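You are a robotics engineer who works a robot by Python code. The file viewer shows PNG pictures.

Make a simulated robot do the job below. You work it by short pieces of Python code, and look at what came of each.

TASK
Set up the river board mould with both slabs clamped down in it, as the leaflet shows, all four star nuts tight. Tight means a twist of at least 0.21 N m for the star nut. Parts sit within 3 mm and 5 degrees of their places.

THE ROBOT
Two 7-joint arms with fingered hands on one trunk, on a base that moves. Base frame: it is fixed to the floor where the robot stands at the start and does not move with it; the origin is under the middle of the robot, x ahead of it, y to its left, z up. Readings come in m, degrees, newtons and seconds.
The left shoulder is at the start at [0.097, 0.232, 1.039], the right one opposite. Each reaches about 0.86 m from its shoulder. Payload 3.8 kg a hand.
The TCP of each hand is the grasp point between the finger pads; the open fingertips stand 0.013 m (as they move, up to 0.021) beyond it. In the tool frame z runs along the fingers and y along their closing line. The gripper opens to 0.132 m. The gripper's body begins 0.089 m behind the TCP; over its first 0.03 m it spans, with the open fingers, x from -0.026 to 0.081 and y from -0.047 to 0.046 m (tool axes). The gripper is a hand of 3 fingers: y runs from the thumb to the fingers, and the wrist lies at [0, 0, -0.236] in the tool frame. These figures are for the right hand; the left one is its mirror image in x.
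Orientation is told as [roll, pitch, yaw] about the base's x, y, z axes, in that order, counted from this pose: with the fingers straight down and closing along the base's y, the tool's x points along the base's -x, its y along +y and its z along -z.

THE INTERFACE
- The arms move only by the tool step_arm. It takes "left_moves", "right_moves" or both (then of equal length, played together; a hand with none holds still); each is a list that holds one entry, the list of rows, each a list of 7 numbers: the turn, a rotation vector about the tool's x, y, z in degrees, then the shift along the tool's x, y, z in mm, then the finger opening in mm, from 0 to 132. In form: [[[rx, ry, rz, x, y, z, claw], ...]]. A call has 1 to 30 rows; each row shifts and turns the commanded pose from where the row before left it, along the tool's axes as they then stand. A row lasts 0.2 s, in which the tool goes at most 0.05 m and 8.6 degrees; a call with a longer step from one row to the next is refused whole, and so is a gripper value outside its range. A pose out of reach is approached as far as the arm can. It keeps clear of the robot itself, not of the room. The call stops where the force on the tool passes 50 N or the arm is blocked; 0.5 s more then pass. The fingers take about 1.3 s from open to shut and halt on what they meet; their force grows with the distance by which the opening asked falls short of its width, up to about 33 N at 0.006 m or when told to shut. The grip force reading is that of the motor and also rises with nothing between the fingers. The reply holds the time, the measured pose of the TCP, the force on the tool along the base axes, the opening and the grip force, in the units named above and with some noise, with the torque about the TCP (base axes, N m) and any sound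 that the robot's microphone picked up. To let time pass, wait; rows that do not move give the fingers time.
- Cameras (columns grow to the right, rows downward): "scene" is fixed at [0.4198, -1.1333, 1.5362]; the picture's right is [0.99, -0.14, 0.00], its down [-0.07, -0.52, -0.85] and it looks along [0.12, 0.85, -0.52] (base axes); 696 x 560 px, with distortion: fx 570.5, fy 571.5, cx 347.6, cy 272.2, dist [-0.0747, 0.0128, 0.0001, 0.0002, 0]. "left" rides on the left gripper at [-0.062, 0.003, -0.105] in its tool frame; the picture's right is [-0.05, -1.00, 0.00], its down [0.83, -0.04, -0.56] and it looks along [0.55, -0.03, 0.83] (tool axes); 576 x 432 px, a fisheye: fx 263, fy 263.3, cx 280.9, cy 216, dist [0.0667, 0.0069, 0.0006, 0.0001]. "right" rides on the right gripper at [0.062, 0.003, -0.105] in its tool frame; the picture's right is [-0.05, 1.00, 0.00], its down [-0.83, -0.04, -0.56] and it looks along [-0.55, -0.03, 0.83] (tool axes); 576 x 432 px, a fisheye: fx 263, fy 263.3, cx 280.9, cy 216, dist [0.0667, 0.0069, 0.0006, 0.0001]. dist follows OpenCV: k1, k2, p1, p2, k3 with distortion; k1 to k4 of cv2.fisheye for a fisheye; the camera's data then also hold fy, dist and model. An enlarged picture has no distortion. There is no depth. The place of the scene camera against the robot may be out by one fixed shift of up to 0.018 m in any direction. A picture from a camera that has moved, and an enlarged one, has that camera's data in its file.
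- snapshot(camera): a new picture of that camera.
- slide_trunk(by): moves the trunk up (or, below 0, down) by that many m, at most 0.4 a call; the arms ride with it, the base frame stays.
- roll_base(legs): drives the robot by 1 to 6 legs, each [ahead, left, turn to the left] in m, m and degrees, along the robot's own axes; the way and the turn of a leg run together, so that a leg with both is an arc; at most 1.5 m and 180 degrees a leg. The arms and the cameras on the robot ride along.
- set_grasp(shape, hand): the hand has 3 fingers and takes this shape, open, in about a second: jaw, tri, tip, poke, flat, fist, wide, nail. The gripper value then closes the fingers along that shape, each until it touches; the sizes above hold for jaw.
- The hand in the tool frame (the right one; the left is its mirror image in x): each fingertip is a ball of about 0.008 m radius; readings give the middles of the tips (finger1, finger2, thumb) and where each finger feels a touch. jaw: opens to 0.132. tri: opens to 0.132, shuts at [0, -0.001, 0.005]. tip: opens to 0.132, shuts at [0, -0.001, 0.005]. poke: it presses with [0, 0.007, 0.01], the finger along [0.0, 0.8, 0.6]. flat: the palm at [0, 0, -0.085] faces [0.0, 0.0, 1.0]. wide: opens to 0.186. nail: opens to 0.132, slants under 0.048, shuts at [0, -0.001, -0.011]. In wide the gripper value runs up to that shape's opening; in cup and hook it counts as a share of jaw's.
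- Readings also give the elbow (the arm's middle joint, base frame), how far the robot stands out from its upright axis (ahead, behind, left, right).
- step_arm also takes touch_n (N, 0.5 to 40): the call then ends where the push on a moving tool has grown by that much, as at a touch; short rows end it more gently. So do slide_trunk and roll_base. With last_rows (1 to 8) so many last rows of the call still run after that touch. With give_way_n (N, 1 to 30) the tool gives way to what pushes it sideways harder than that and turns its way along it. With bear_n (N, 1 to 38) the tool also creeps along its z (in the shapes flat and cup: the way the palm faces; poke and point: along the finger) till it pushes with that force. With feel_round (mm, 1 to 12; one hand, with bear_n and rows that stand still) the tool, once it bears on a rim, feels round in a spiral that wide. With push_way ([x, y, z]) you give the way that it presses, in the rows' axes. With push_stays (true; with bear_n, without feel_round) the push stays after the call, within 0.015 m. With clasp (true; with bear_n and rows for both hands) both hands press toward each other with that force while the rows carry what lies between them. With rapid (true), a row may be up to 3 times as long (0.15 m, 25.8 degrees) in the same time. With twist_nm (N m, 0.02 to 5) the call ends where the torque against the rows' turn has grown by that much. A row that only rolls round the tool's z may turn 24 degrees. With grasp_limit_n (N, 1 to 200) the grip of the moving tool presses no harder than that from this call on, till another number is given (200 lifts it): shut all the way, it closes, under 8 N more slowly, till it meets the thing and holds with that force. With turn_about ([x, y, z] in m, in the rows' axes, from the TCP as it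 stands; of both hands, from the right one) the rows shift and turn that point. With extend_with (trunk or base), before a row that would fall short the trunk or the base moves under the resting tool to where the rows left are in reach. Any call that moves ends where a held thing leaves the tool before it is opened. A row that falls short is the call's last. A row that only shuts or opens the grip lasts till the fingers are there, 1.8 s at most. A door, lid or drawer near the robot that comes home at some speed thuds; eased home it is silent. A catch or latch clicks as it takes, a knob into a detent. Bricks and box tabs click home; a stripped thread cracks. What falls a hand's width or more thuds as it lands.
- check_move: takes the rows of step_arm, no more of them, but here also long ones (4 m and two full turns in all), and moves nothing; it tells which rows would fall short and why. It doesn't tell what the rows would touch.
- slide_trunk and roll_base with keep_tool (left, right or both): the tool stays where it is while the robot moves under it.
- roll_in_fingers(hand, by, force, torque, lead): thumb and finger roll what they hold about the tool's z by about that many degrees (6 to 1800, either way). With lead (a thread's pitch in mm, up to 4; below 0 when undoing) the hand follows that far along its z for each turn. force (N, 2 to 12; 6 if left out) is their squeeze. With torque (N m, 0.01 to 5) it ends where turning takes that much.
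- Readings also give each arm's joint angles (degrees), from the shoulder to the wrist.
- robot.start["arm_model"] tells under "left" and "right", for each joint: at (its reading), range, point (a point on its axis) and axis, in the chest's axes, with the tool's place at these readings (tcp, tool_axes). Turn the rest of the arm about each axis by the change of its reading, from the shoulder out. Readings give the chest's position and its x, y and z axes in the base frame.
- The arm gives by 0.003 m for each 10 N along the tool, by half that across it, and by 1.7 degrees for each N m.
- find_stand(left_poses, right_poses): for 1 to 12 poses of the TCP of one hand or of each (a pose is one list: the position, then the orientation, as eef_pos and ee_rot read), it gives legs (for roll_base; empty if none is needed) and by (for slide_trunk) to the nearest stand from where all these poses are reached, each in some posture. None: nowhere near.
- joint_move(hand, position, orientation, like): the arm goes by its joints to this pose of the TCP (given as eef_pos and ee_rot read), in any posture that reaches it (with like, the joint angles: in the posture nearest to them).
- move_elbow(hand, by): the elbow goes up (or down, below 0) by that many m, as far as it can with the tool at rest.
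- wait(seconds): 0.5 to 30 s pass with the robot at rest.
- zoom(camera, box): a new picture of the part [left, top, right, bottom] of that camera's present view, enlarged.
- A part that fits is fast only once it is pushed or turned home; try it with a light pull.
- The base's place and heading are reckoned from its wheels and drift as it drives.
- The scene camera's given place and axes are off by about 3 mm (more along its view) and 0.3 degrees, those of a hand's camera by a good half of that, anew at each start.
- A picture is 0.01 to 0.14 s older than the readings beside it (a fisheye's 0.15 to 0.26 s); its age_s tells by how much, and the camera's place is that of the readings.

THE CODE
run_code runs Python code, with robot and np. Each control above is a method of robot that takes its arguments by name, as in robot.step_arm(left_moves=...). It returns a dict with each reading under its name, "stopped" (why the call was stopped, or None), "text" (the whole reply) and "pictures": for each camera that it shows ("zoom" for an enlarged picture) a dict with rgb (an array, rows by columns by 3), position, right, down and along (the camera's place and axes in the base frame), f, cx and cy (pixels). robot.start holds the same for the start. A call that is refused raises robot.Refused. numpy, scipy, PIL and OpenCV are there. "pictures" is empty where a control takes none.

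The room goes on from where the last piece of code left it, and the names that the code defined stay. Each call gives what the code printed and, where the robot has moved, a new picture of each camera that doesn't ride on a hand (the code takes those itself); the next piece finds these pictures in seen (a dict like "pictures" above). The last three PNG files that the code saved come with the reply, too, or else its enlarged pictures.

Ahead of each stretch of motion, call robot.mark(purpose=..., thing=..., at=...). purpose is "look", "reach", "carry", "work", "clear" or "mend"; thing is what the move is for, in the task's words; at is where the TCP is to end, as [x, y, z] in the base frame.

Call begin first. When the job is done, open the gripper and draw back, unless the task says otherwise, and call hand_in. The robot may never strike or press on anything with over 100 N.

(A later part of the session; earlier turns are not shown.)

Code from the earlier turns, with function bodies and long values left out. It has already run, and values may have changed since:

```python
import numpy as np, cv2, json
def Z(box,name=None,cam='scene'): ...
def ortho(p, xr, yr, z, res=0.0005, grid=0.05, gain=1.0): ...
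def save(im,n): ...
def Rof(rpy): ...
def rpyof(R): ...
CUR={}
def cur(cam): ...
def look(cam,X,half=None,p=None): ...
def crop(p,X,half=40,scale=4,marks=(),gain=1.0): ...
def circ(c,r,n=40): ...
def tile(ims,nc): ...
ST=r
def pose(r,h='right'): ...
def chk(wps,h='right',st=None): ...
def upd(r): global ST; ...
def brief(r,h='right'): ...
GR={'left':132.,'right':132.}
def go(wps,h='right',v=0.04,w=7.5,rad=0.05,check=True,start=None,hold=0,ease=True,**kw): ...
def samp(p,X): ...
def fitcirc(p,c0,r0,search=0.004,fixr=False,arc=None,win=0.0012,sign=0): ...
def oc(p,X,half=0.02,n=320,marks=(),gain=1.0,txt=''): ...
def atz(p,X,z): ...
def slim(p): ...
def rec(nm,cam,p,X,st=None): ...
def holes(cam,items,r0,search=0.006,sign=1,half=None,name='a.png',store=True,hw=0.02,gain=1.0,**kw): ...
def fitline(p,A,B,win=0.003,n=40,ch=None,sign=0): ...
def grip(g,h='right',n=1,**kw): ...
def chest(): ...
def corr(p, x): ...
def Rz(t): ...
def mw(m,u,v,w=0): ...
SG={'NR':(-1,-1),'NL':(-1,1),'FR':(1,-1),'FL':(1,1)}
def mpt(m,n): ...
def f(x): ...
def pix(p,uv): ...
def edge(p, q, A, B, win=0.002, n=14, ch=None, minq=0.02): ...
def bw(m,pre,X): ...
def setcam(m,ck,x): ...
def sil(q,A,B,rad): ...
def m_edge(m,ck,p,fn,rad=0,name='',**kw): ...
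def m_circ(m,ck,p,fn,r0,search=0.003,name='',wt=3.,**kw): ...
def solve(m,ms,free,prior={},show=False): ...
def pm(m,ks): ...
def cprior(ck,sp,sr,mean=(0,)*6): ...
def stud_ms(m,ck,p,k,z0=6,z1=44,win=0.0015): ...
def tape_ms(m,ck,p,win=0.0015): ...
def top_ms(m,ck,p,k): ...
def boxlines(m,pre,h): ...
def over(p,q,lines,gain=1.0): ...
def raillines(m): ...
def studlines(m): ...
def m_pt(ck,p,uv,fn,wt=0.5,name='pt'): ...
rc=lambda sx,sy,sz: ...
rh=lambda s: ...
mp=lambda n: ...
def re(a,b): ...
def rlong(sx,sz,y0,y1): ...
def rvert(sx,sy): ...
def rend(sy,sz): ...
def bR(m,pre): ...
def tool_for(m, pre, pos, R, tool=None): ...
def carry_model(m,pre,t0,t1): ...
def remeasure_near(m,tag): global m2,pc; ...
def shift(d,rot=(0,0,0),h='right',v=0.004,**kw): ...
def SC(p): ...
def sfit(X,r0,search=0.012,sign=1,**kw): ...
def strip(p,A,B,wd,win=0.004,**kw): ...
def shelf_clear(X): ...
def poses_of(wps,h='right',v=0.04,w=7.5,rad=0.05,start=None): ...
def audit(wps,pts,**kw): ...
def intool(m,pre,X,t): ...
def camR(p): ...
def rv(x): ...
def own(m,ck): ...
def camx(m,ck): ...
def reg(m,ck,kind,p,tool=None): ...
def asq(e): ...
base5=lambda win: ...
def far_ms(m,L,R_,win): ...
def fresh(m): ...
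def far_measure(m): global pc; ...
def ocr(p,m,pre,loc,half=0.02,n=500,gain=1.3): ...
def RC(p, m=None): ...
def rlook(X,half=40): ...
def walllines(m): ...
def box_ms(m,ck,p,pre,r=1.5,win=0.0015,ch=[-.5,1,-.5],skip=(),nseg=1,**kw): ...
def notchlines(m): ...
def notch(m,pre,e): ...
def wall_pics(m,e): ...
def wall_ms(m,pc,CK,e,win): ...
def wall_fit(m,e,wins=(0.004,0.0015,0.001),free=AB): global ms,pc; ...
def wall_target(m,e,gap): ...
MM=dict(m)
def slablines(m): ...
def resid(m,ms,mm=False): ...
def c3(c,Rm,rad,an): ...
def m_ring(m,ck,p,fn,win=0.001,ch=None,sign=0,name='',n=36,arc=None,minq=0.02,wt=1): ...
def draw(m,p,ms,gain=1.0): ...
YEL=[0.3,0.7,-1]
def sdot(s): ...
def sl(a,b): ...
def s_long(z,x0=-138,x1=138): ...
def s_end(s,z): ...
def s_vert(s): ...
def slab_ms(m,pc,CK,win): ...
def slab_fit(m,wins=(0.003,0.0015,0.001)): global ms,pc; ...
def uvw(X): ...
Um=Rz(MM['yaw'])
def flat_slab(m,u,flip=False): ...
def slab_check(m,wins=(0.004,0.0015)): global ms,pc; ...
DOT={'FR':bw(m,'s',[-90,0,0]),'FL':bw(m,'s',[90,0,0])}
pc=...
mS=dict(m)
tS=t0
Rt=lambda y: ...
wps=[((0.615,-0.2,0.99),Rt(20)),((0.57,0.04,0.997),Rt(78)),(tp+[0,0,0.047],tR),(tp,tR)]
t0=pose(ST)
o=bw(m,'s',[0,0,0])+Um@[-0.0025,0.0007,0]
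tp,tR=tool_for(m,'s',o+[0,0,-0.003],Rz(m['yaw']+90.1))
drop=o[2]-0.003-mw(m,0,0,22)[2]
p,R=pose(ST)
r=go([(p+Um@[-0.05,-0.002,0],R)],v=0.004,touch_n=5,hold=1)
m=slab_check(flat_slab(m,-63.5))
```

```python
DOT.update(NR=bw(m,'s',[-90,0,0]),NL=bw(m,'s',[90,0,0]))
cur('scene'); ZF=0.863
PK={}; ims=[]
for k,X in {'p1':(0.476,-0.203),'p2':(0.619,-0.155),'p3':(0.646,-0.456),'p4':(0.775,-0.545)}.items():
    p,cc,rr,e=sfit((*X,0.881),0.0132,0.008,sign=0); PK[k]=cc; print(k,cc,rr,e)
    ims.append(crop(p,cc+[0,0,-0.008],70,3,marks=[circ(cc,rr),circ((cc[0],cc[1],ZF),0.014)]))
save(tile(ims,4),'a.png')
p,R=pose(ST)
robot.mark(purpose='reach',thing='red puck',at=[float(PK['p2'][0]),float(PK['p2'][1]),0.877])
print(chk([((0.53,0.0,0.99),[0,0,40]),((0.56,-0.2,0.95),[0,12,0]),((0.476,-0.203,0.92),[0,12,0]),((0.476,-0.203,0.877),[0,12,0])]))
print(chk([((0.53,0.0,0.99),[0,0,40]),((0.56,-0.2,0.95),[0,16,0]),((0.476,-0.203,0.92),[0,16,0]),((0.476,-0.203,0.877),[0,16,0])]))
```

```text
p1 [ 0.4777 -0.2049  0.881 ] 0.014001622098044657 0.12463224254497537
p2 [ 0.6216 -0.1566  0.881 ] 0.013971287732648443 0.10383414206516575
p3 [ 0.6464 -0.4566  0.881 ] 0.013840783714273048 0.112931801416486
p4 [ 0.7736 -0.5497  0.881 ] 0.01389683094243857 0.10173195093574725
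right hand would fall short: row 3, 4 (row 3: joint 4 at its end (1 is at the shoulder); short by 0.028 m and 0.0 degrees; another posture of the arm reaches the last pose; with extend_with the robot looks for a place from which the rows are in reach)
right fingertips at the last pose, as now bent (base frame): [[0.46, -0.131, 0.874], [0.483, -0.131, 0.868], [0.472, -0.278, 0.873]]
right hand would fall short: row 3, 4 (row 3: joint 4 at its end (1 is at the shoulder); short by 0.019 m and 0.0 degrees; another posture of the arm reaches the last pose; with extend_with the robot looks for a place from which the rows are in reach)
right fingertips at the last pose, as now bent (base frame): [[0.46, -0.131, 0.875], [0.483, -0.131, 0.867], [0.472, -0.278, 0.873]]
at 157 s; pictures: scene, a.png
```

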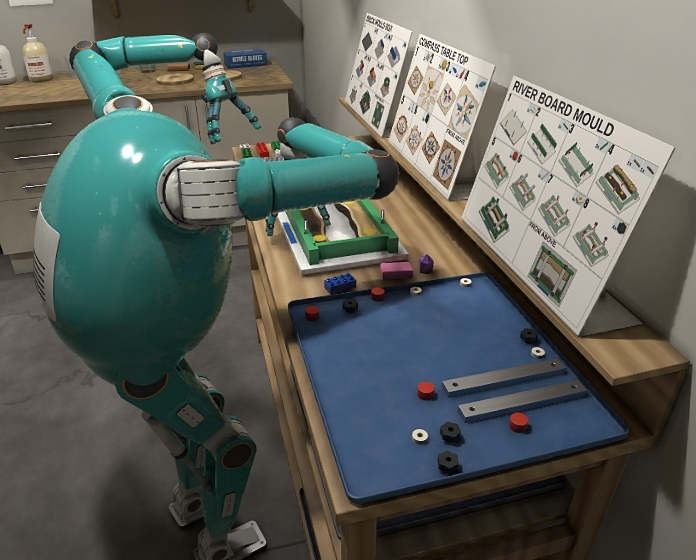

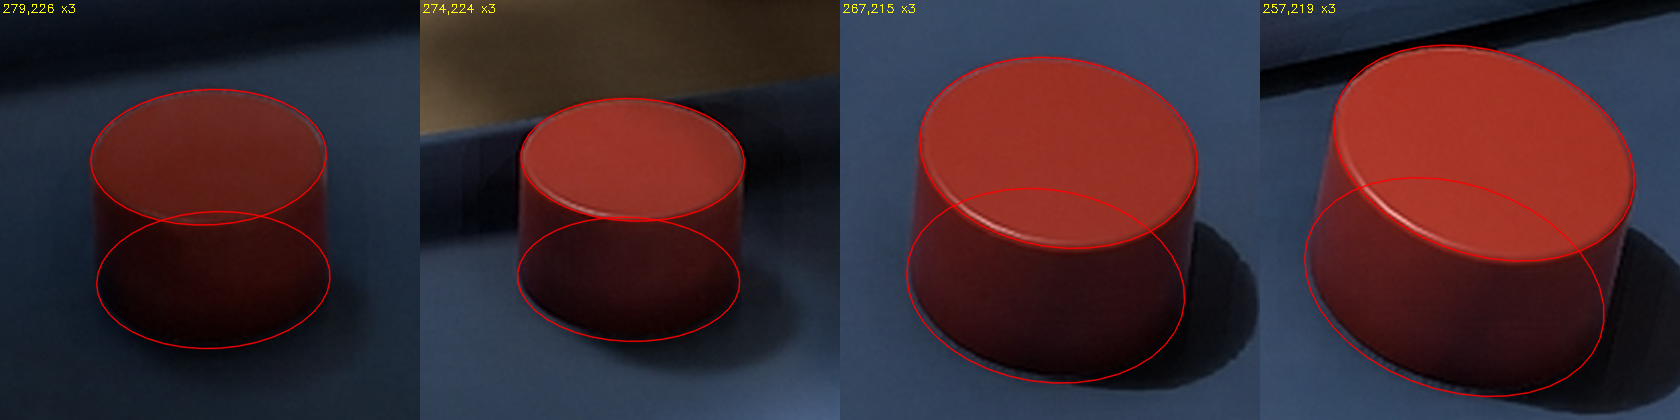

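```python
p,R=pose(ST); g=PK['p2']
r=go([(p+Um@[0.008,0,0.004],R,128),(p+Um@[0.012,0,0.09],R,128),((0.56,-0.02,0.99),98,128),((g[0],g[1],0.965),97,128),((g[0],g[1],0.93),97,128)],v=0.04,rad=[0.004,0.025,0.08,0.02])
r=upd(robot.set_grasp(shape='tip',hand='right')); brief(r); print(r['right_fingertips']); GR['right']=132
save(cur('right')['rgb'],'a.png')
```

```text
t 160.1 pos [ 0.6177 -0.1577  0.9277] rot [0.0, -0.2, 97.1] F [-0.4, -0.6, -0.1] M [0.02, 0.01, 0.01] w 0.1279 gf 0.1 q [72.7, 92.1, -54.5, 130.6, 94.9, -83.6, -102.7] stopped: None
   > right joints allow a turn about the tool's z of: [270.0, -70.0]
t 160.9 pos [ 0.6178 -0.1576  0.9278] rot [0.0, -0.2, 97.1] F [-0.2, -0.3, -0.2] M [0.02, 0.0, 0.03] w 0.1318 gf 0.0 q [72.7, 92.1, -54.5, 130.6, 94.9, -83.6, -102.7] stopped: None
[[0.0118, 0.0736, 0.0047], [-0.0116, 0.0733, 0.0059], [0.0, -0.0753, 0.004]]
at 161 s; pictures: scene, a.png
```

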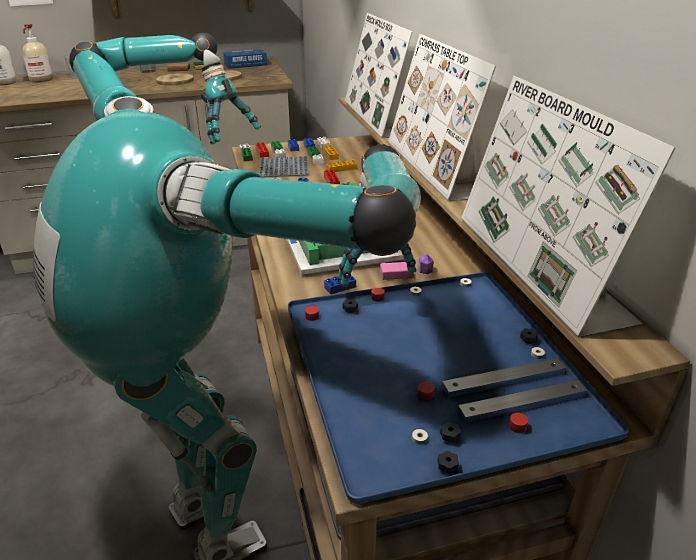

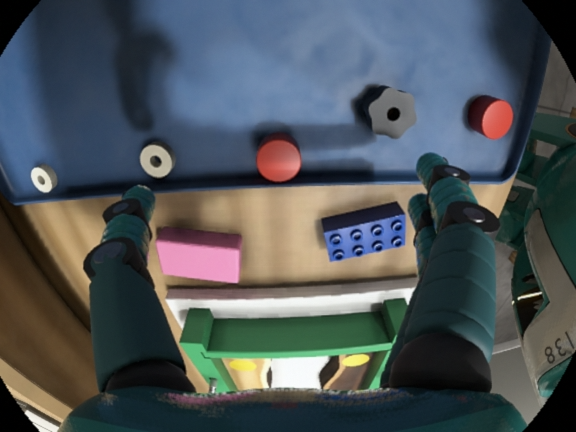

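```python
def rfit(X,r0,search=0.006,sign=0,half=45,**kw):
    p=rlook(X,half); cc,rr,e=fitcirc(p,X,r0,search,sign=sign,**kw); return p,cc,rr,e
ims=[]
for k,X,r0,sg in (('p2',PK['p2'],0.0135,0),('p1',PK['p1'],0.0135,0),('sp1',(0.703,-0.147,0.871),0.012,-1),('sp2',(0.82,-0.13,0.871),0.012,-1),('n1',(0.555,-0.193,0.881),0.0038,1)):
    p,cc,rr,e=rfit(X,r0,sign=sg); print(k,cc,rr,e); PK[k+'r']=cc; ims.append(oc(p,cc,0.03,360,[circ(cc,rr)],1.3,k))
save(tile(ims,3),'b.png')
g=PK['p2r']
r=go([((g[0],g[1]-0.002,0.905),97,42)],v=0.006,hold=2); print(r['right_fingertips'])
save(cur('right')['rgb'],'a.png'); cur('scene'); save(look('scene',g+[0,0,0.03],50)['rgb'],'c.png')
```

```text
p2 [ 0.6195 -0.1566  0.881 ] 0.013542132411818807 0.08209774377152972
p1 [ 0.4746 -0.2053  0.881 ] 0.013603321781526399 0.05284580944192867
sp1 [ 0.7045 -0.1491  0.871 ] 0.012040195428045639 0.030123384171679424
sp2 [ 0.822  -0.1318  0.871 ] 0.012082646902986561 0.030568449995370183
n1 [ 0.554  -0.1941  0.881 ] 0.004307400043320304 0.028567138234791234
t 163.0 pos [ 0.621  -0.1584  0.9051] rot [0.2, 0.3, 97.0] F [-0.8, -0.5, 1.2] M [-0.02, 0.01, 0.02] w 0.041 gf 0.2 q [70.4, 90.6, -56.0, 129.9, 91.5, -82.2, -102.6] stopped: None
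   > right joints allow a turn about the tool's z of: [270.0, -70.0]
[[0.0123, 0.0252, 0.004], [-0.0115, 0.0254, 0.0044], [0.0005, -0.0286, 0.003]]
at 163 s; pictures: scene, b.png, a.png, c.png
```

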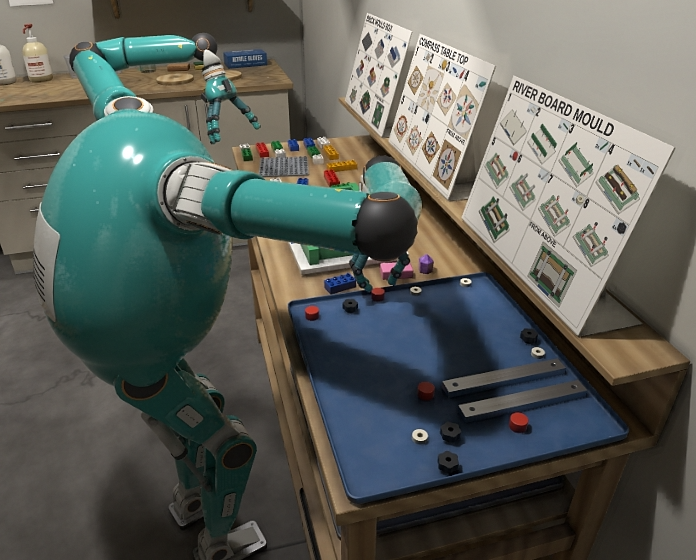

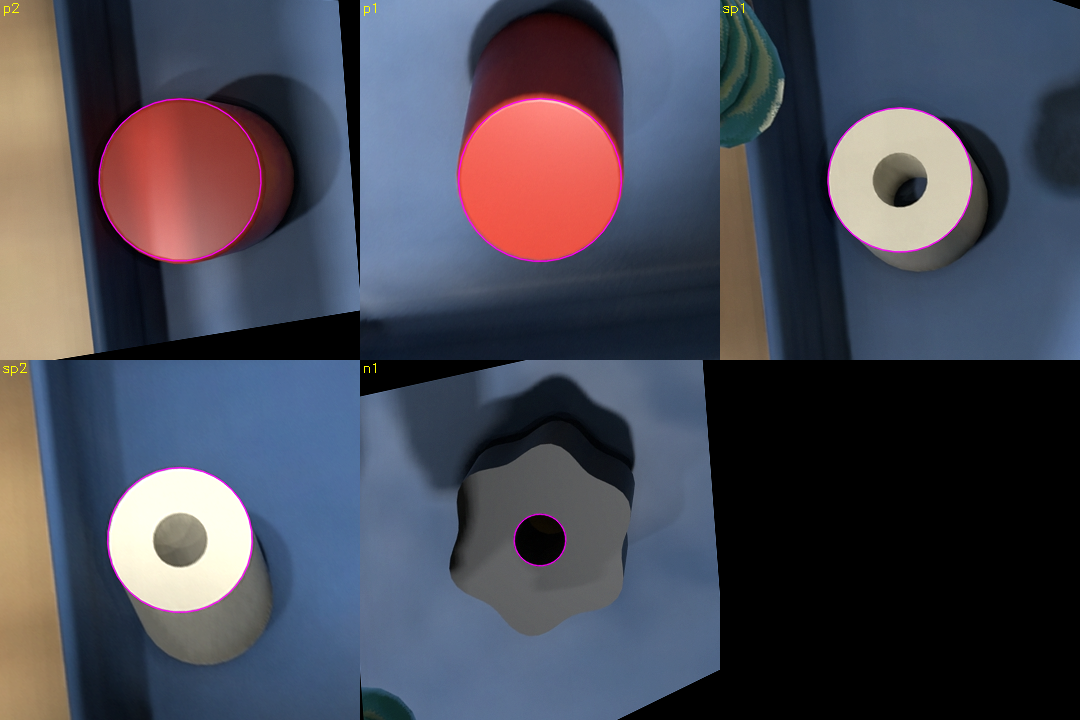

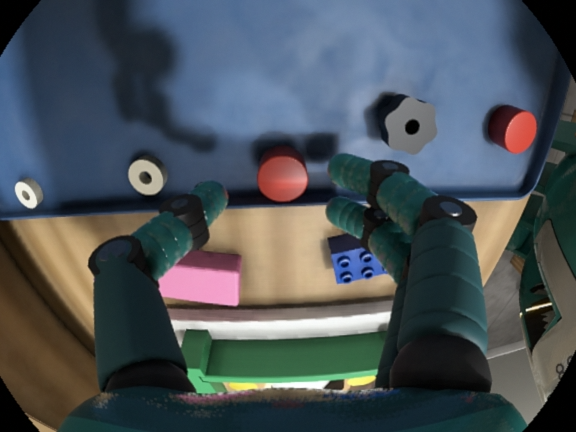

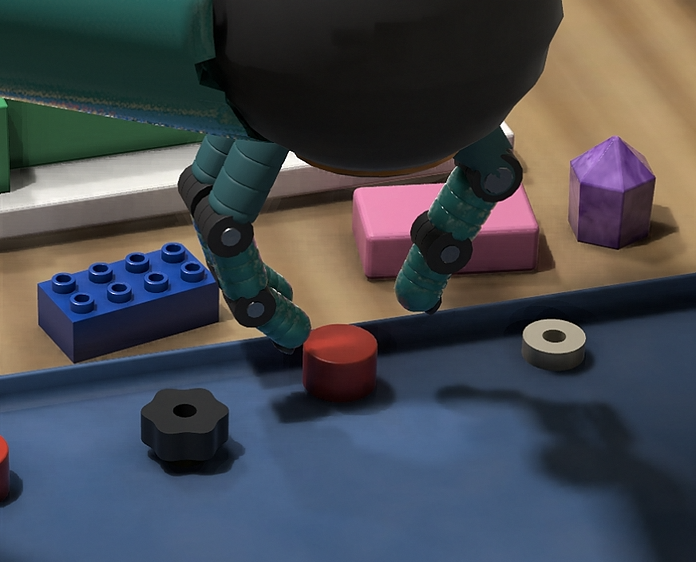

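```python
p,cc,rr,e=rfit(PK['p2r'],0.0135); print(cc); g=(cc+PK['p2r'])/2
r=go([((g[0],g[1]-0.0005,0.895),112,39),((g[0],g[1]-0.0005,0.8795),112,38)],v=0.006,rad=0.004,touch_n=3)
r=grip(0,n=1,grasp_limit_n=14)
p,R=pose(ST)
robot.mark(purpose='carry',thing='red puck',at=[float(x) for x in DOT['FL']+[0,0,0.017]])
r=go([(p+[0,-0.001,0.03],R)],v=0.015,hold=1)
save(cur('right')['rgb'],'a.png'); t0=pose(ST)
p,cc,rr,e=rfit(t0[0]+t0[1]@[0,0,-0.001],0.0135,half=50); print('in tool',t0[1].T@(cc-t0[0]),rr); save(p['rgb'],'b.png')
cur('scene'); save(look('scene',t0[0],45)['rgb'],'c.png')
```

```text
[ 0.6203 -0.1564  0.881 ]
t 164.5 pos [ 0.6204 -0.157   0.8799] rot [-0.2, -0.1, 111.7] F [0.7, -0.5, 0.2] M [0.02, 0.01, 0.0] w 0.0374 gf 0.0 q [67.6, 88.9, -57.3, 129.8, 87.3, -79.9, -116.3] stopped: None
   > right joints allow a turn about the tool's z of: [290.0, -50.0]
t 166.0 pos [ 0.6204 -0.157   0.8799] rot [-0.2, -0.1, 111.7] F [0.1, 0.2, -0.3] M [-0.03, 0.01, -0.02] w 0.0197 gf 13.8 q [67.6, 88.9, -57.3, 129.9, 87.3, -79.9, -116.3] stopped: None
   > right_touch: [[0.0081, 0.0139, 0.0048], [-0.0094, 0.012, 0.0055], [0.0008, -0.0124, 0.0043]]
   > right joints allow a turn about the tool's z of: [290.0, -50.0]
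   tips [[0.0114, 0.0174, 0.0048], [-0.0116, 0.0168, 0.0045], [0.0001, -0.0181, 0.0033]]
t 167.3 pos [ 0.6196 -0.1592  0.9127] rot [-0.2, -0.1, 111.7] F [-1.0, -0.5, 0.1] M [-0.03, 0.01, 0.03] w 0.0197 gf 13.7 q [70.3, 91.0, -54.7, 130.4, 92.1, -82.7, -117.0] stopped: None
   > right_touch: [[0.008, 0.0136, 0.0054], [-0.0085, 0.0118, 0.0046], [0.0015, -0.0129, 0.004]]
   > right joints allow a turn about the tool's z of: [290.0, -50.0]
in tool [-0.0006  0.002  -0.001 ] 0.013386887523174665
at 167 s; pictures: scene, a.png, b.png, c.png
```

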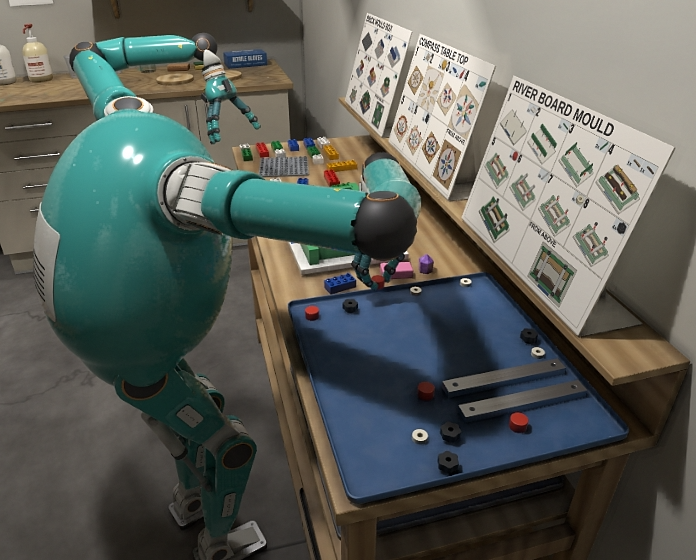

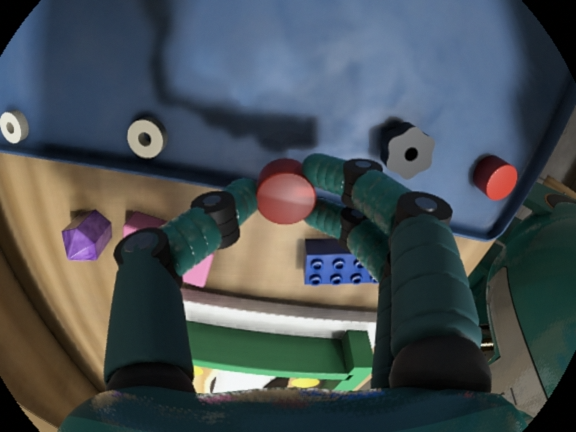

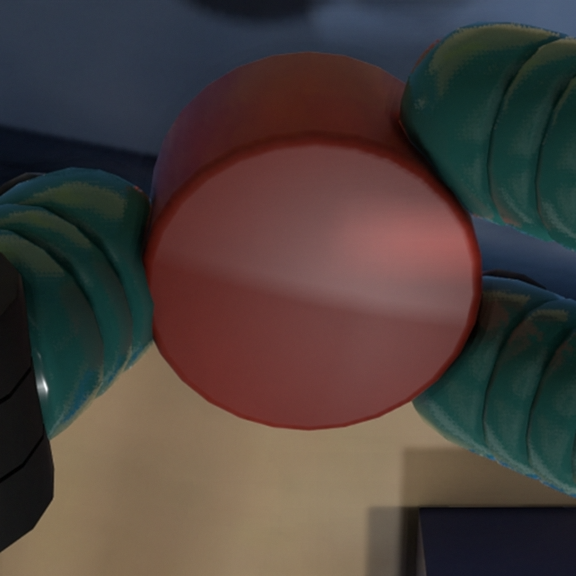

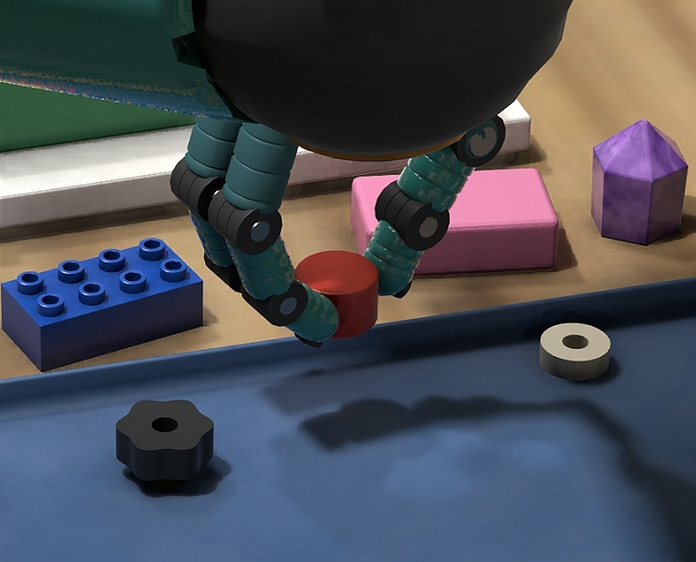

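```python
PT=t0[1].T@(cc-t0[0])
NOM={k:(mw(MM,SG[k][0]*63,SG[k][1]*90,22)+DOT[k])/2 for k in SG}
def puck_hover(k,PT,Rg,via):
    tp=NOM[k]+[0,0,0.018+0.022]-Rg@PT
    return go(via+[(np.r_[tp[:2],0.982],Rg),(tp,Rg)],v=0.04,rad=[0.03]*len(via)+[0.02],hold=2)
def puck_measure(k,PT):
    global pc
    t0=pose(ST); cur('right'); m=dict(MM); L,R_,prr=fresh(m); prr.update(cprior(R_,1.2,.12)); rc_=RC(CUR['right'])
    pc={'R':look('right',DOT[k]+[0,0,0.02],58,rc_),'L':look('left',DOT[k]+[0,0,0.025],42),'R2':look('right',mw(m,SG[k][0]*95,SG[k][1]*90,50),60,rc_)}
    o=(t0[0]+t0[1]@PT)*1000; m.update(px=o[0],py=o[1],pz=o[2],pyaw=0.,prx=0.,pry=0.)
    top=lambda m:(bw(m,'p',[0,0,-0.3]),bR(m,'p'),0.0137); dot=lambda m:(DOT[k],np.eye(3),0.0154); axis=lambda m:(bw(m,'p',[0,0,-2]),bw(m,'p',[0,0,-16]))
    az=np.degrees(np.arctan2(*(rc_['position']-DOT[k])[[1,0]])); RED=[1,-.5,-.5]
    for win in(0.003,0.0012):
        ms=m_ring(m,R_,pc['R'],dot,win,YEL,-1,'dot',arc=(az-80,az+80),minq=0.03)+m_ring(m,R_,pc['R'],top,win,None,0,'top')+m_ring(m,L,pc['L'],top,win,None,0,'top')+m_ring(m,L,pc['L'],dot,win,YEL,-1,'dot',minq=0.04)
        ms+=stud_ms(m,R_,pc['R2'],k,50,70,win)+stud_ms(m,L,pc['L'],k,50,70,win)
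        m=solve(m,ms,[],{**prr,'px':(o[0],2),'py':(o[1],2),'pz':(o[2],1)})
    pm(m,['px','py','pz']); pm(m,prr); d=NOM[k]+[0,0,0.018]-bw(m,'p',[0,0,0]); print('to go (mm)',d*1000)
    save(tile([draw(m,p,ms,1.2) for p in pc.values()],3),'a.png'); return d
Rg=Rof([0,0,23]); p,R=pose(ST)
r=puck_hover('FL',PT,Rg,[((0.615,-0.13,0.982),100)])
d=puck_measure('FL',PT)
```

```text
t 170.8 pos [0.6191 0.256  0.9384] rot [0.3, -0.2, 23.1] F [0.1, -0.5, -0.4] M [0.02, -0.03, 0.0] w 0.0197 gf 13.9 q [105.2, 15.9, -68.3, 54.4, 85.8, -93.1, -26.6] stopped: None
   > right_touch: [[0.0081, 0.0131, 0.0047], [-0.0088, 0.0116, 0.005], [0.0013, -0.0119, 0.0043]]
   > right joints allow a turn about the tool's z of: [200.0, -140.0]
px=618.94(0.17)  py=256.92(0.11)  pz=938.90(0.17)
L28.x=-0.15(0.45)  L28.y=0.27(0.42)  L28.z=-0.51(0.42)  L28.a=0.08(0.06)  L28.b=0.10(0.06)  L28.c=0.02(0.05)  R28.x=0.20(0.15)  R28.y=-0.96(0.08)  R28.z=-0.84(0.40)  R28.a=0.06(0.10)  R28.b=-0.05(0.11)  R28.c=-0.03(0.11)
to go (mm) [  1.7487  -2.3098 -18.8889]
at 171 s; pictures: scene, a.png
```

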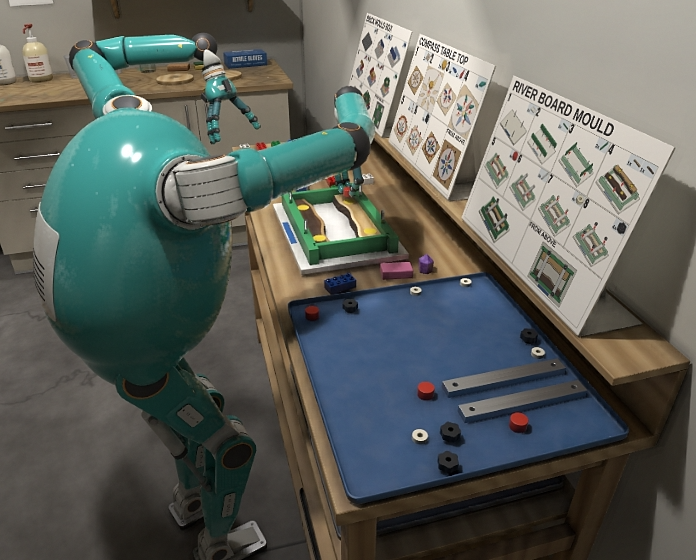

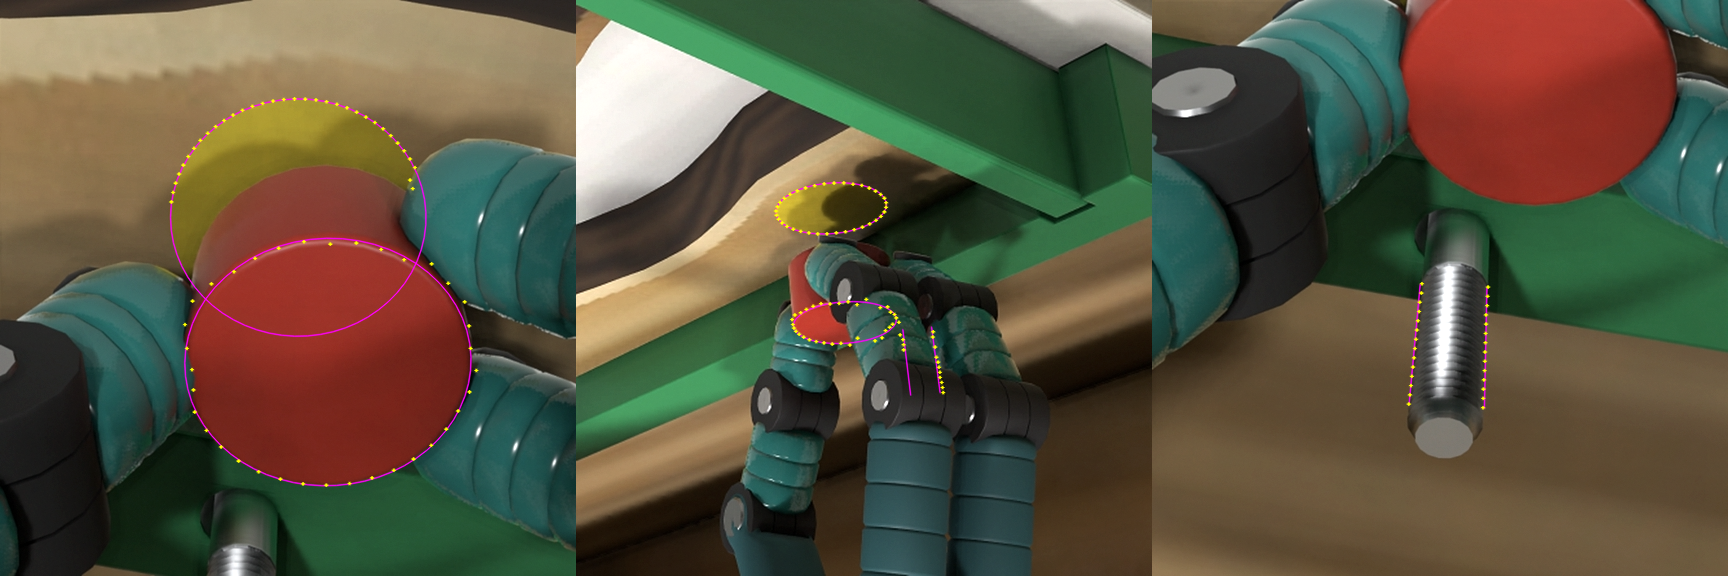

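```python
def puck_down(d):
    p,R=pose(ST)
    return go([(p+[d[0],d[1],d[2]*0.35],R),(p+[d[0],d[1],d[2]-0.002],R)],v=0.005,rad=0.003,touch_n=3,hold=1)
r=puck_down(d)
d=puck_measure('FL',PT)
```

```text
t 172.8 pos [0.6214 0.2528 0.9187] rot [0.3, -0.2, 23.2] F [0.2, -0.5, 1.5] M [0.0, 0.01, 0.01] w 0.0198 gf 14.2 q [103.2, 15.9, -68.8, 54.9, 84.6, -91.7, -26.7] stopped: stopped in row 7 (right hand): the force on the tool changed by as much as was asked; the commanded pose now lies on the row's line, as far along as the tool got
   > right_touch: [[0.0086, 0.0131, 0.0054], [-0.0094, 0.0114, 0.0049], [0.0005, -0.0119, 0.0045]]
   > right joints allow a turn about the tool's z of: [200.0, -140.0]
   > stopped in row 7 (right hand): the force on the tool changed by as much as was asked; the commanded pose now lies on the row's line, as far along as the tool got
px=621.37(0.17)  py=254.42(0.11)  pz=919.76(0.18)
L29.x=-0.12(0.45)  L29.y=0.21(0.43)  L29.z=-0.48(0.43)  L29.a=0.10(0.07)  L29.b=0.09(0.06)  L29.c=0.01(0.05)  R29.x=0.78(0.17)  R29.y=-0.05(0.07)  R29.z=-1.13(0.43)  R29.a=0.16(0.10)  R29.b=0.01(0.12)  R29.c=-0.13(0.11)
to go (mm) [-0.6819  0.1887  0.2506]
at 173 s; pictures: scene, a.png
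```

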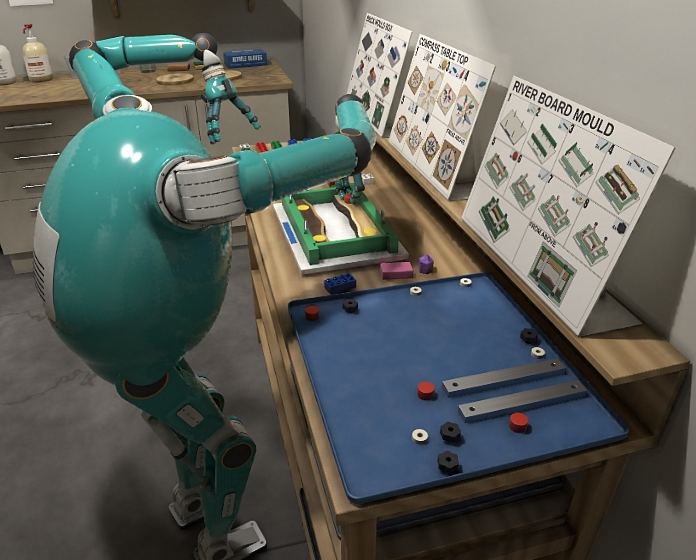

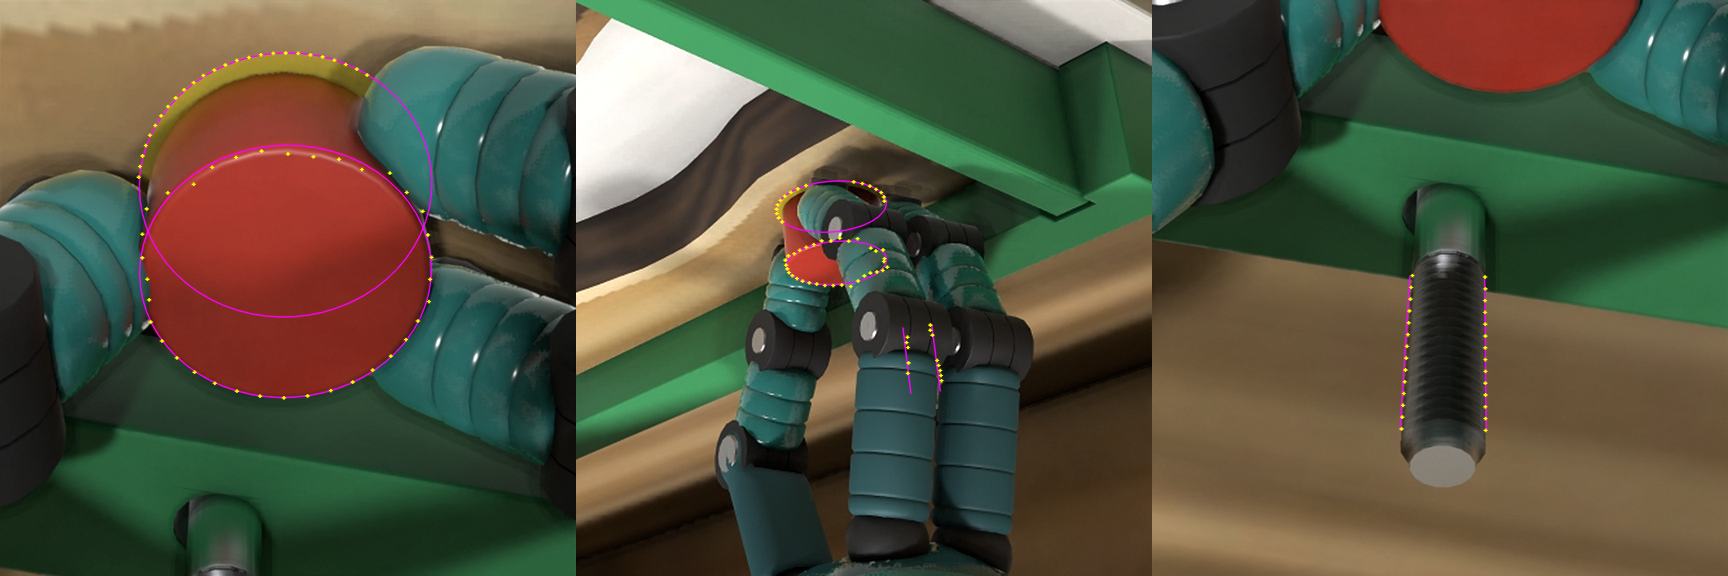

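```python
def fetch(X,yaw,thing,via=[],zh=0.915,op=40,Rg=None,rel_=33):
    p,R=pose(ST)
    if rel_:
        robot.mark(purpose='clear',thing=thing,at=[float(p[0]),float(p[1]),0.98]); grip(rel_); p,R=pose(ST)
    Rg=Rof([0,0,yaw]) if Rg is None else Rg
    robot.mark(purpose='reach',thing=thing,at=[float(X[0]),float(X[1]),0.88])
    return go([((p[0],p[1],max(p[2],0.985)+0.003),R,GR['right'])]+via+[((X[0],X[1],zh+0.04),Rg,op),((X[0],X[1],zh),Rg,op)],v=0.045,rad=[0.02]+[0.08]*len(via)+[0.025],hold=2)
def take_puck(X,Rg,k,zt=0.8795):
    cur('right'); p,cc,rr,e=rfit((X[0],X[1],0.881),0.0135); print('puck',cc,rr,e)
    assert abs(rr-0.0135)<0.0006 and e<0.25
    g=cc+[0,0,zt-0.881]-Rg@[0,0.001,0]
    r=go([(g+[0,0,0.014],Rg,39),(g,Rg,38)],v=0.008,rad=0.004,touch_n=3)
    r=grip(0,n=1,grasp_limit_n=14)
    robot.mark(purpose='carry',thing='red puck',at=[float(x) for x in DOT[k]+[0,0,0.017]])
r=fetch(PK['p3'],12,'red puck',via=[((0.61,-0.05,0.985),15,38)])
take_puck(PK['p3'],Rof([0,0,12]),'FR')
p,R=pose(ST)
r=puck_hover('FR',PT,Rof([0,0,23]),[(p+[0,0,0.06],R),((0.63,-0.12,0.98),20)])
d=puck_measure('FR',PT)
```

```text
t 174.0 pos [0.6214 0.2528 0.9185] rot [0.3, -0.2, 23.2] F [0.6, -0.1, -0.2] M [0.01, 0.0, -0.01] w 0.0327 gf 0.0 q [103.2, 15.9, -68.8, 54.9, 84.6, -91.7, -26.7] stopped: None
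   > right joints allow a turn about the tool's z of: [200.0, -140.0]
   tips [[0.0126, 0.0252, 0.0064], [-0.0123, 0.0235, 0.0052], [-0.0001, -0.0259, 0.004]]
t 178.5 pos [ 0.6439 -0.4569  0.9162] rot [0.0, 0.1, 11.7] F [0.2, 0.9, 0.2] M [-0.03, -0.02, 0.0] w 0.0386 gf 0.0 q [61.1, 130.3, -80.8, 112.5, 114.1, -55.3, -82.7] stopped: None
   > right joints allow a turn about the tool's z of: [290.0, -90.0]
puck [ 0.6444 -0.4567  0.881 ] 0.013904708791540274 0.04281655573503278
t 180.5 pos [ 0.6457 -0.4581  0.8803] rot [-0.2, 0.2, 12.3] F [0.0, 0.3, -0.2] M [-0.01, -0.02, 0.02] w 0.0378 gf 0.2 q [59.0, 126.3, -83.4, 111.6, 111.6, -50.2, -81.7] stopped: None
   > right joints allow a turn about the tool's z of: [260.0, -90.0]
t 181.8 pos [ 0.6458 -0.458   0.8805] rot [-0.2, 0.2, 12.3] F [-0.8, -0.2, 0.4] M [-0.05, 0.02, 0.02] w 0.0197 gf 10.1 q [59.0, 126.3, -83.4, 111.6, 111.6, -50.3, -81.7] stopped: None
   > right_touch: [[0.0088, 0.0111, 0.005], [-0.0075, 0.01, 0.0051], [0.0013, -0.0143, 0.0049]]
   > right joints allow a turn about the tool's z of: [260.0, -90.0]
   tips [[0.0132, 0.0183, 0.0058], [-0.0117, 0.015, 0.0042], [-0.0002, -0.0212, 0.0038]]
t 186.1 pos [0.647  0.0744 0.9429] rot [0.3, 0.0, 23.0] F [0.5, -0.4, -1.2] M [-0.01, 0.01, -0.03] w 0.019 gf 14.0 q [91.3, 47.7, -61.7, 96.2, 86.9, -96.6, -19.3] stopped: None
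   > right_touch: [[0.009, 0.0126, 0.0053], [-0.0079, 0.0093, 0.0046], [0.0009, -0.0135, 0.0034]]
   > right joints allow a turn about the tool's z of: [190.0, -150.0]
px=646.72(0.16)  py=76.33(0.12)  pz=944.04(0.18)
L30.x=0.06(0.46)  L30.y=-0.00(0.46)  L30.z=-0.21(0.44)  L30.a=0.06(0.06)  L30.b=-0.02(0.06)  L30.c=-0.03(0.05)  R30.x=1.89(0.14)  R30.y=1.80(0.08)  R30.z=-0.31(0.41)  R30.a=0.13(0.10)  R30.b=-0.04(0.11)  R30.c=-0.09(0.11)
to go (mm) [ -0.9803   0.0376 -24.0258]
at 186 s; pictures: scene, a.png
```

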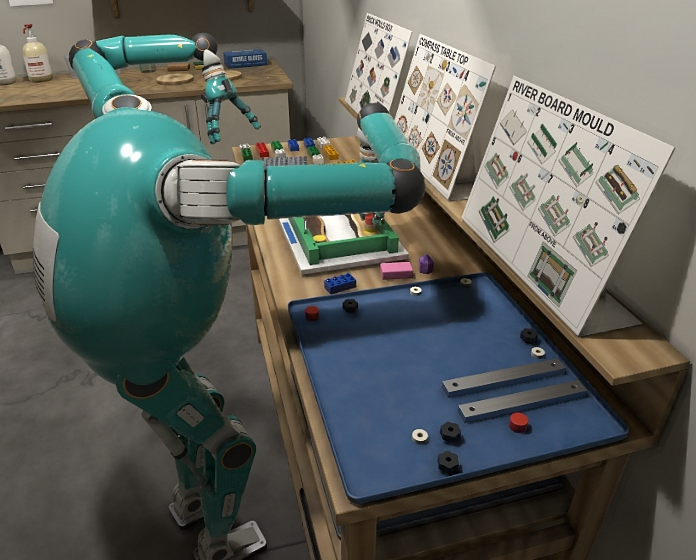

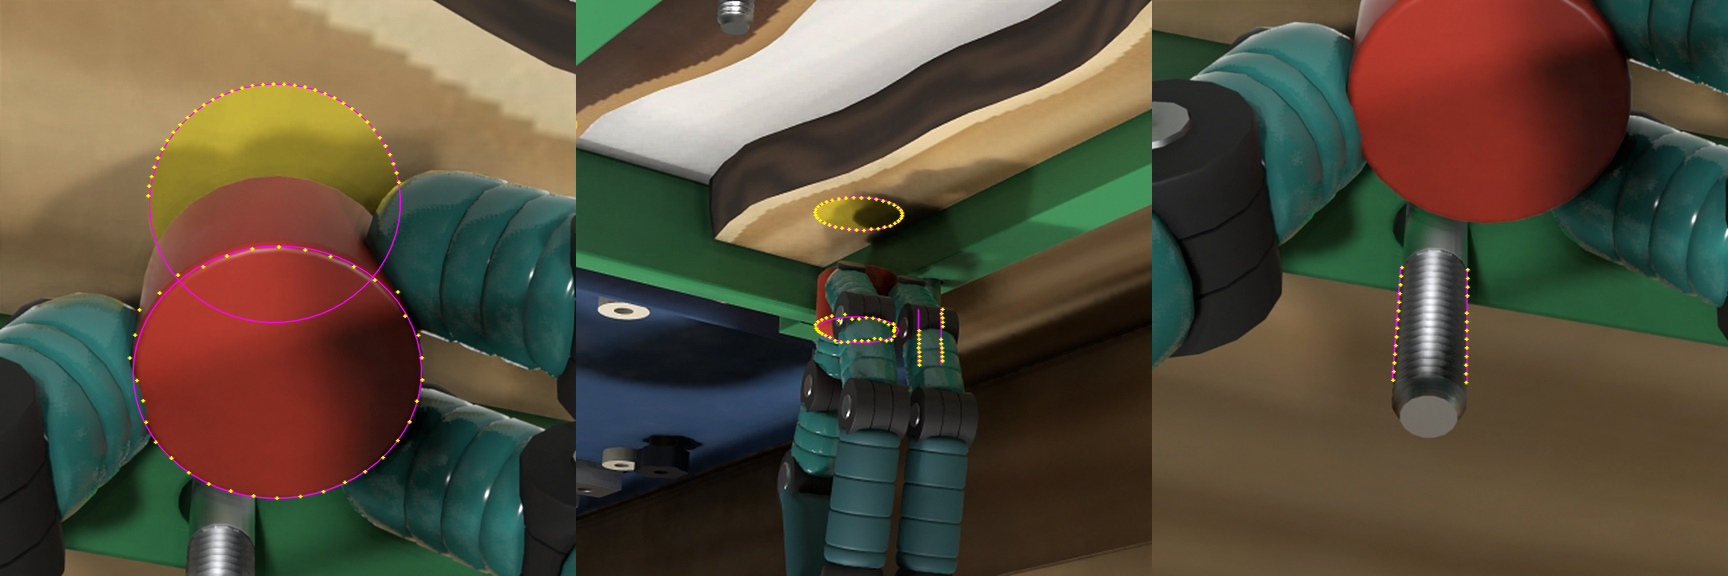

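```python
import inspect
print(d, PT, PK)
print(pose(ST))
```

```text
[-0.001  0.    -0.024] [-0.0006  0.002  -0.001 ] {'p1': array([ 0.4777, -0.2049,  0.881 ]), 'p2': array([ 0.6216, -0.1566,  0.881 ]), 'p3': array([ 0.6464, -0.4566,  0.881 ]), 'p4': array([ 0.7736, -0.5497,  0.881 ]), 'p2r': array([ 0.6195, -0.1566,  0.881 ]), 'p1r': array([ 0.4746, -0.2053,  0.881 ]), 'sp1r': array([ 0.7045, -0.1491,  0.871 ]), 'sp2r': array([ 0.822 , -0.1318,  0.871 ]), 'n1r': array([ 0.554 , -0.1941,  0.881 ])}
(array([0.647 , 0.0744, 0.9429]), array([[-0.9205, -0.3907, -0.002 ],
       [-0.3907,  0.9205,  0.0048],
       [ 0.    ,  0.0052, -1.    ]]))
at 186 s; pictures: none, as the robot has not moved
```

```python
robot.mark(purpose='carry',thing='red puck',at=[float(x) for x in DOT['FR']+[0,0,0.017]])
r=puck_down(d)
d=puck_measure('FR',PT)
```

```text
t 188.3 pos [0.647  0.0754 0.918 ] rot [0.3, 0.0, 23.0] F [-0.3, 0.2, 0.6] M [-0.03, 0.02, 0.0] w 0.0193 gf 14.2 q [89.2, 47.2, -62.6, 96.5, 84.8, -94.8, -19.3] stopped: stopped in row 8 (right hand): the force on the tool changed by as much as was asked; the commanded pose now lies on the row's line, as far along as the tool got
   > right_touch: [[0.0084, 0.0123, 0.0045], [-0.0079, 0.0101, 0.0053], [0.0005, -0.0126, 0.004]]
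   > right joints allow a turn about the tool's z of: [190.0, -150.0]
   > stopped in row 8 (right hand): the force on the tool changed by as much as was asked; the commanded pose now lies on the row's line, as far along as the tool got
px=645.81(0.14)  py=76.00(0.11)  pz=919.73(0.17)
L31.x=0.07(0.46)  L31.y=0.15(0.46)  L31.z=-0.21(0.44)  L31.a=0.06(0.06)  L31.b=0.03(0.06)  L31.c=0.03(0.05)  R31.x=0.94(0.16)  R31.y=0.65(0.07)  R31.z=-0.04(0.43)  R31.a=0.15(0.10)  R31.b=-0.00(0.12)  R31.c=-0.13(0.11)
to go (mm) [-0.0739  0.3623  0.28  ]
at 188 s; pictures: scene, a.png
```

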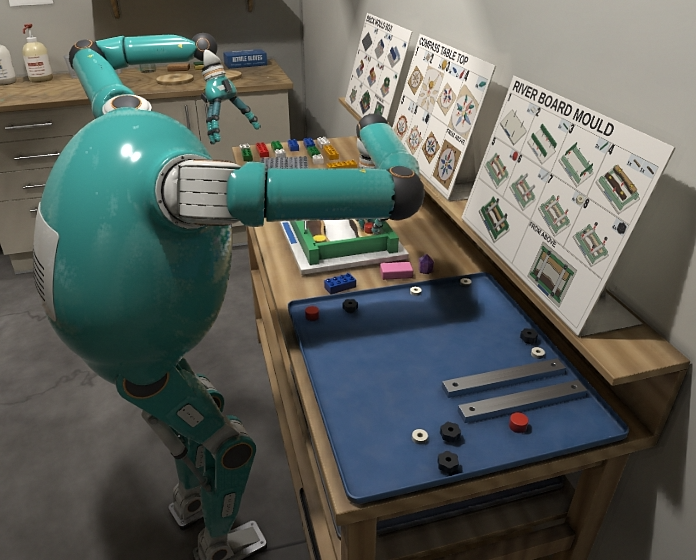

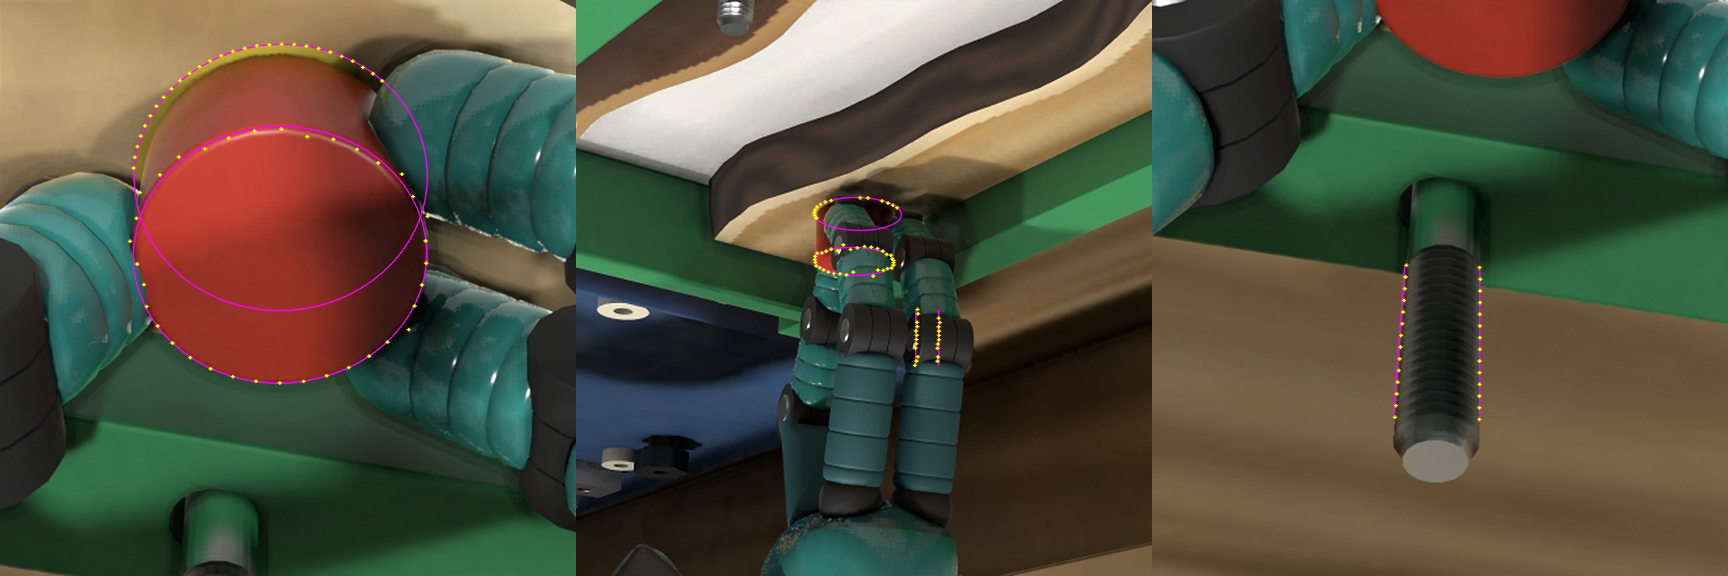

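```python
cur('scene')
p,cc,rr,e=sfit(PK['p4'],0.0135); print(cc,rr,e)
```

```text
[ 0.7608 -0.5375  0.881 ] 0.013529517468190222 0.19853634403090875
at 188 s; pictures: 772_zoom.png
```

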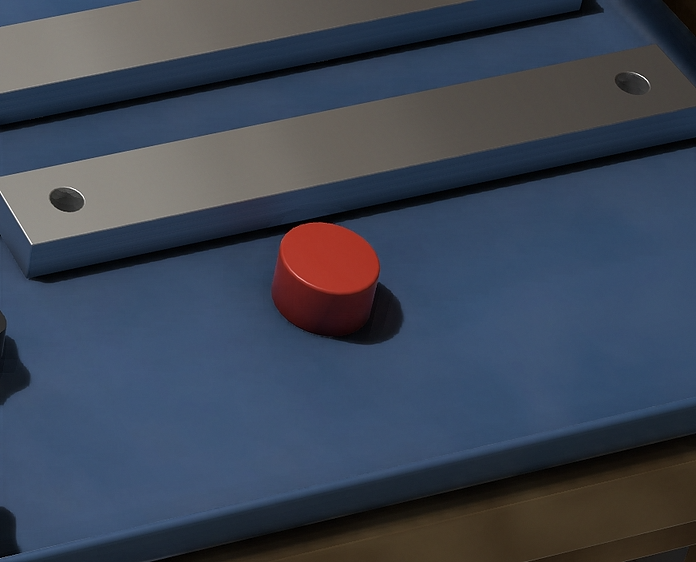

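```python
s0=robot.start['pictures']['scene']['rgb']; s1=CUR['scene']['rgb']
b=(400,310,640,490)
a=np.hstack([cv2.resize(s[b[1]:b[3],b[0]:b[2]],None,fx=3,fy=3,interpolation=cv2.INTER_CUBIC) for s in (s0,s1)])
save(a,'a.png')
pz=SC(Z([400,300,640,493],None,'scene'))
save(ortho(pz,(0.55,0.95),(-0.66,-0.28),0.877,res=0.0004,grid=0.05,gain=1.3),'b.png')
```

```text
at 188 s; pictures: a.png, b.png
```

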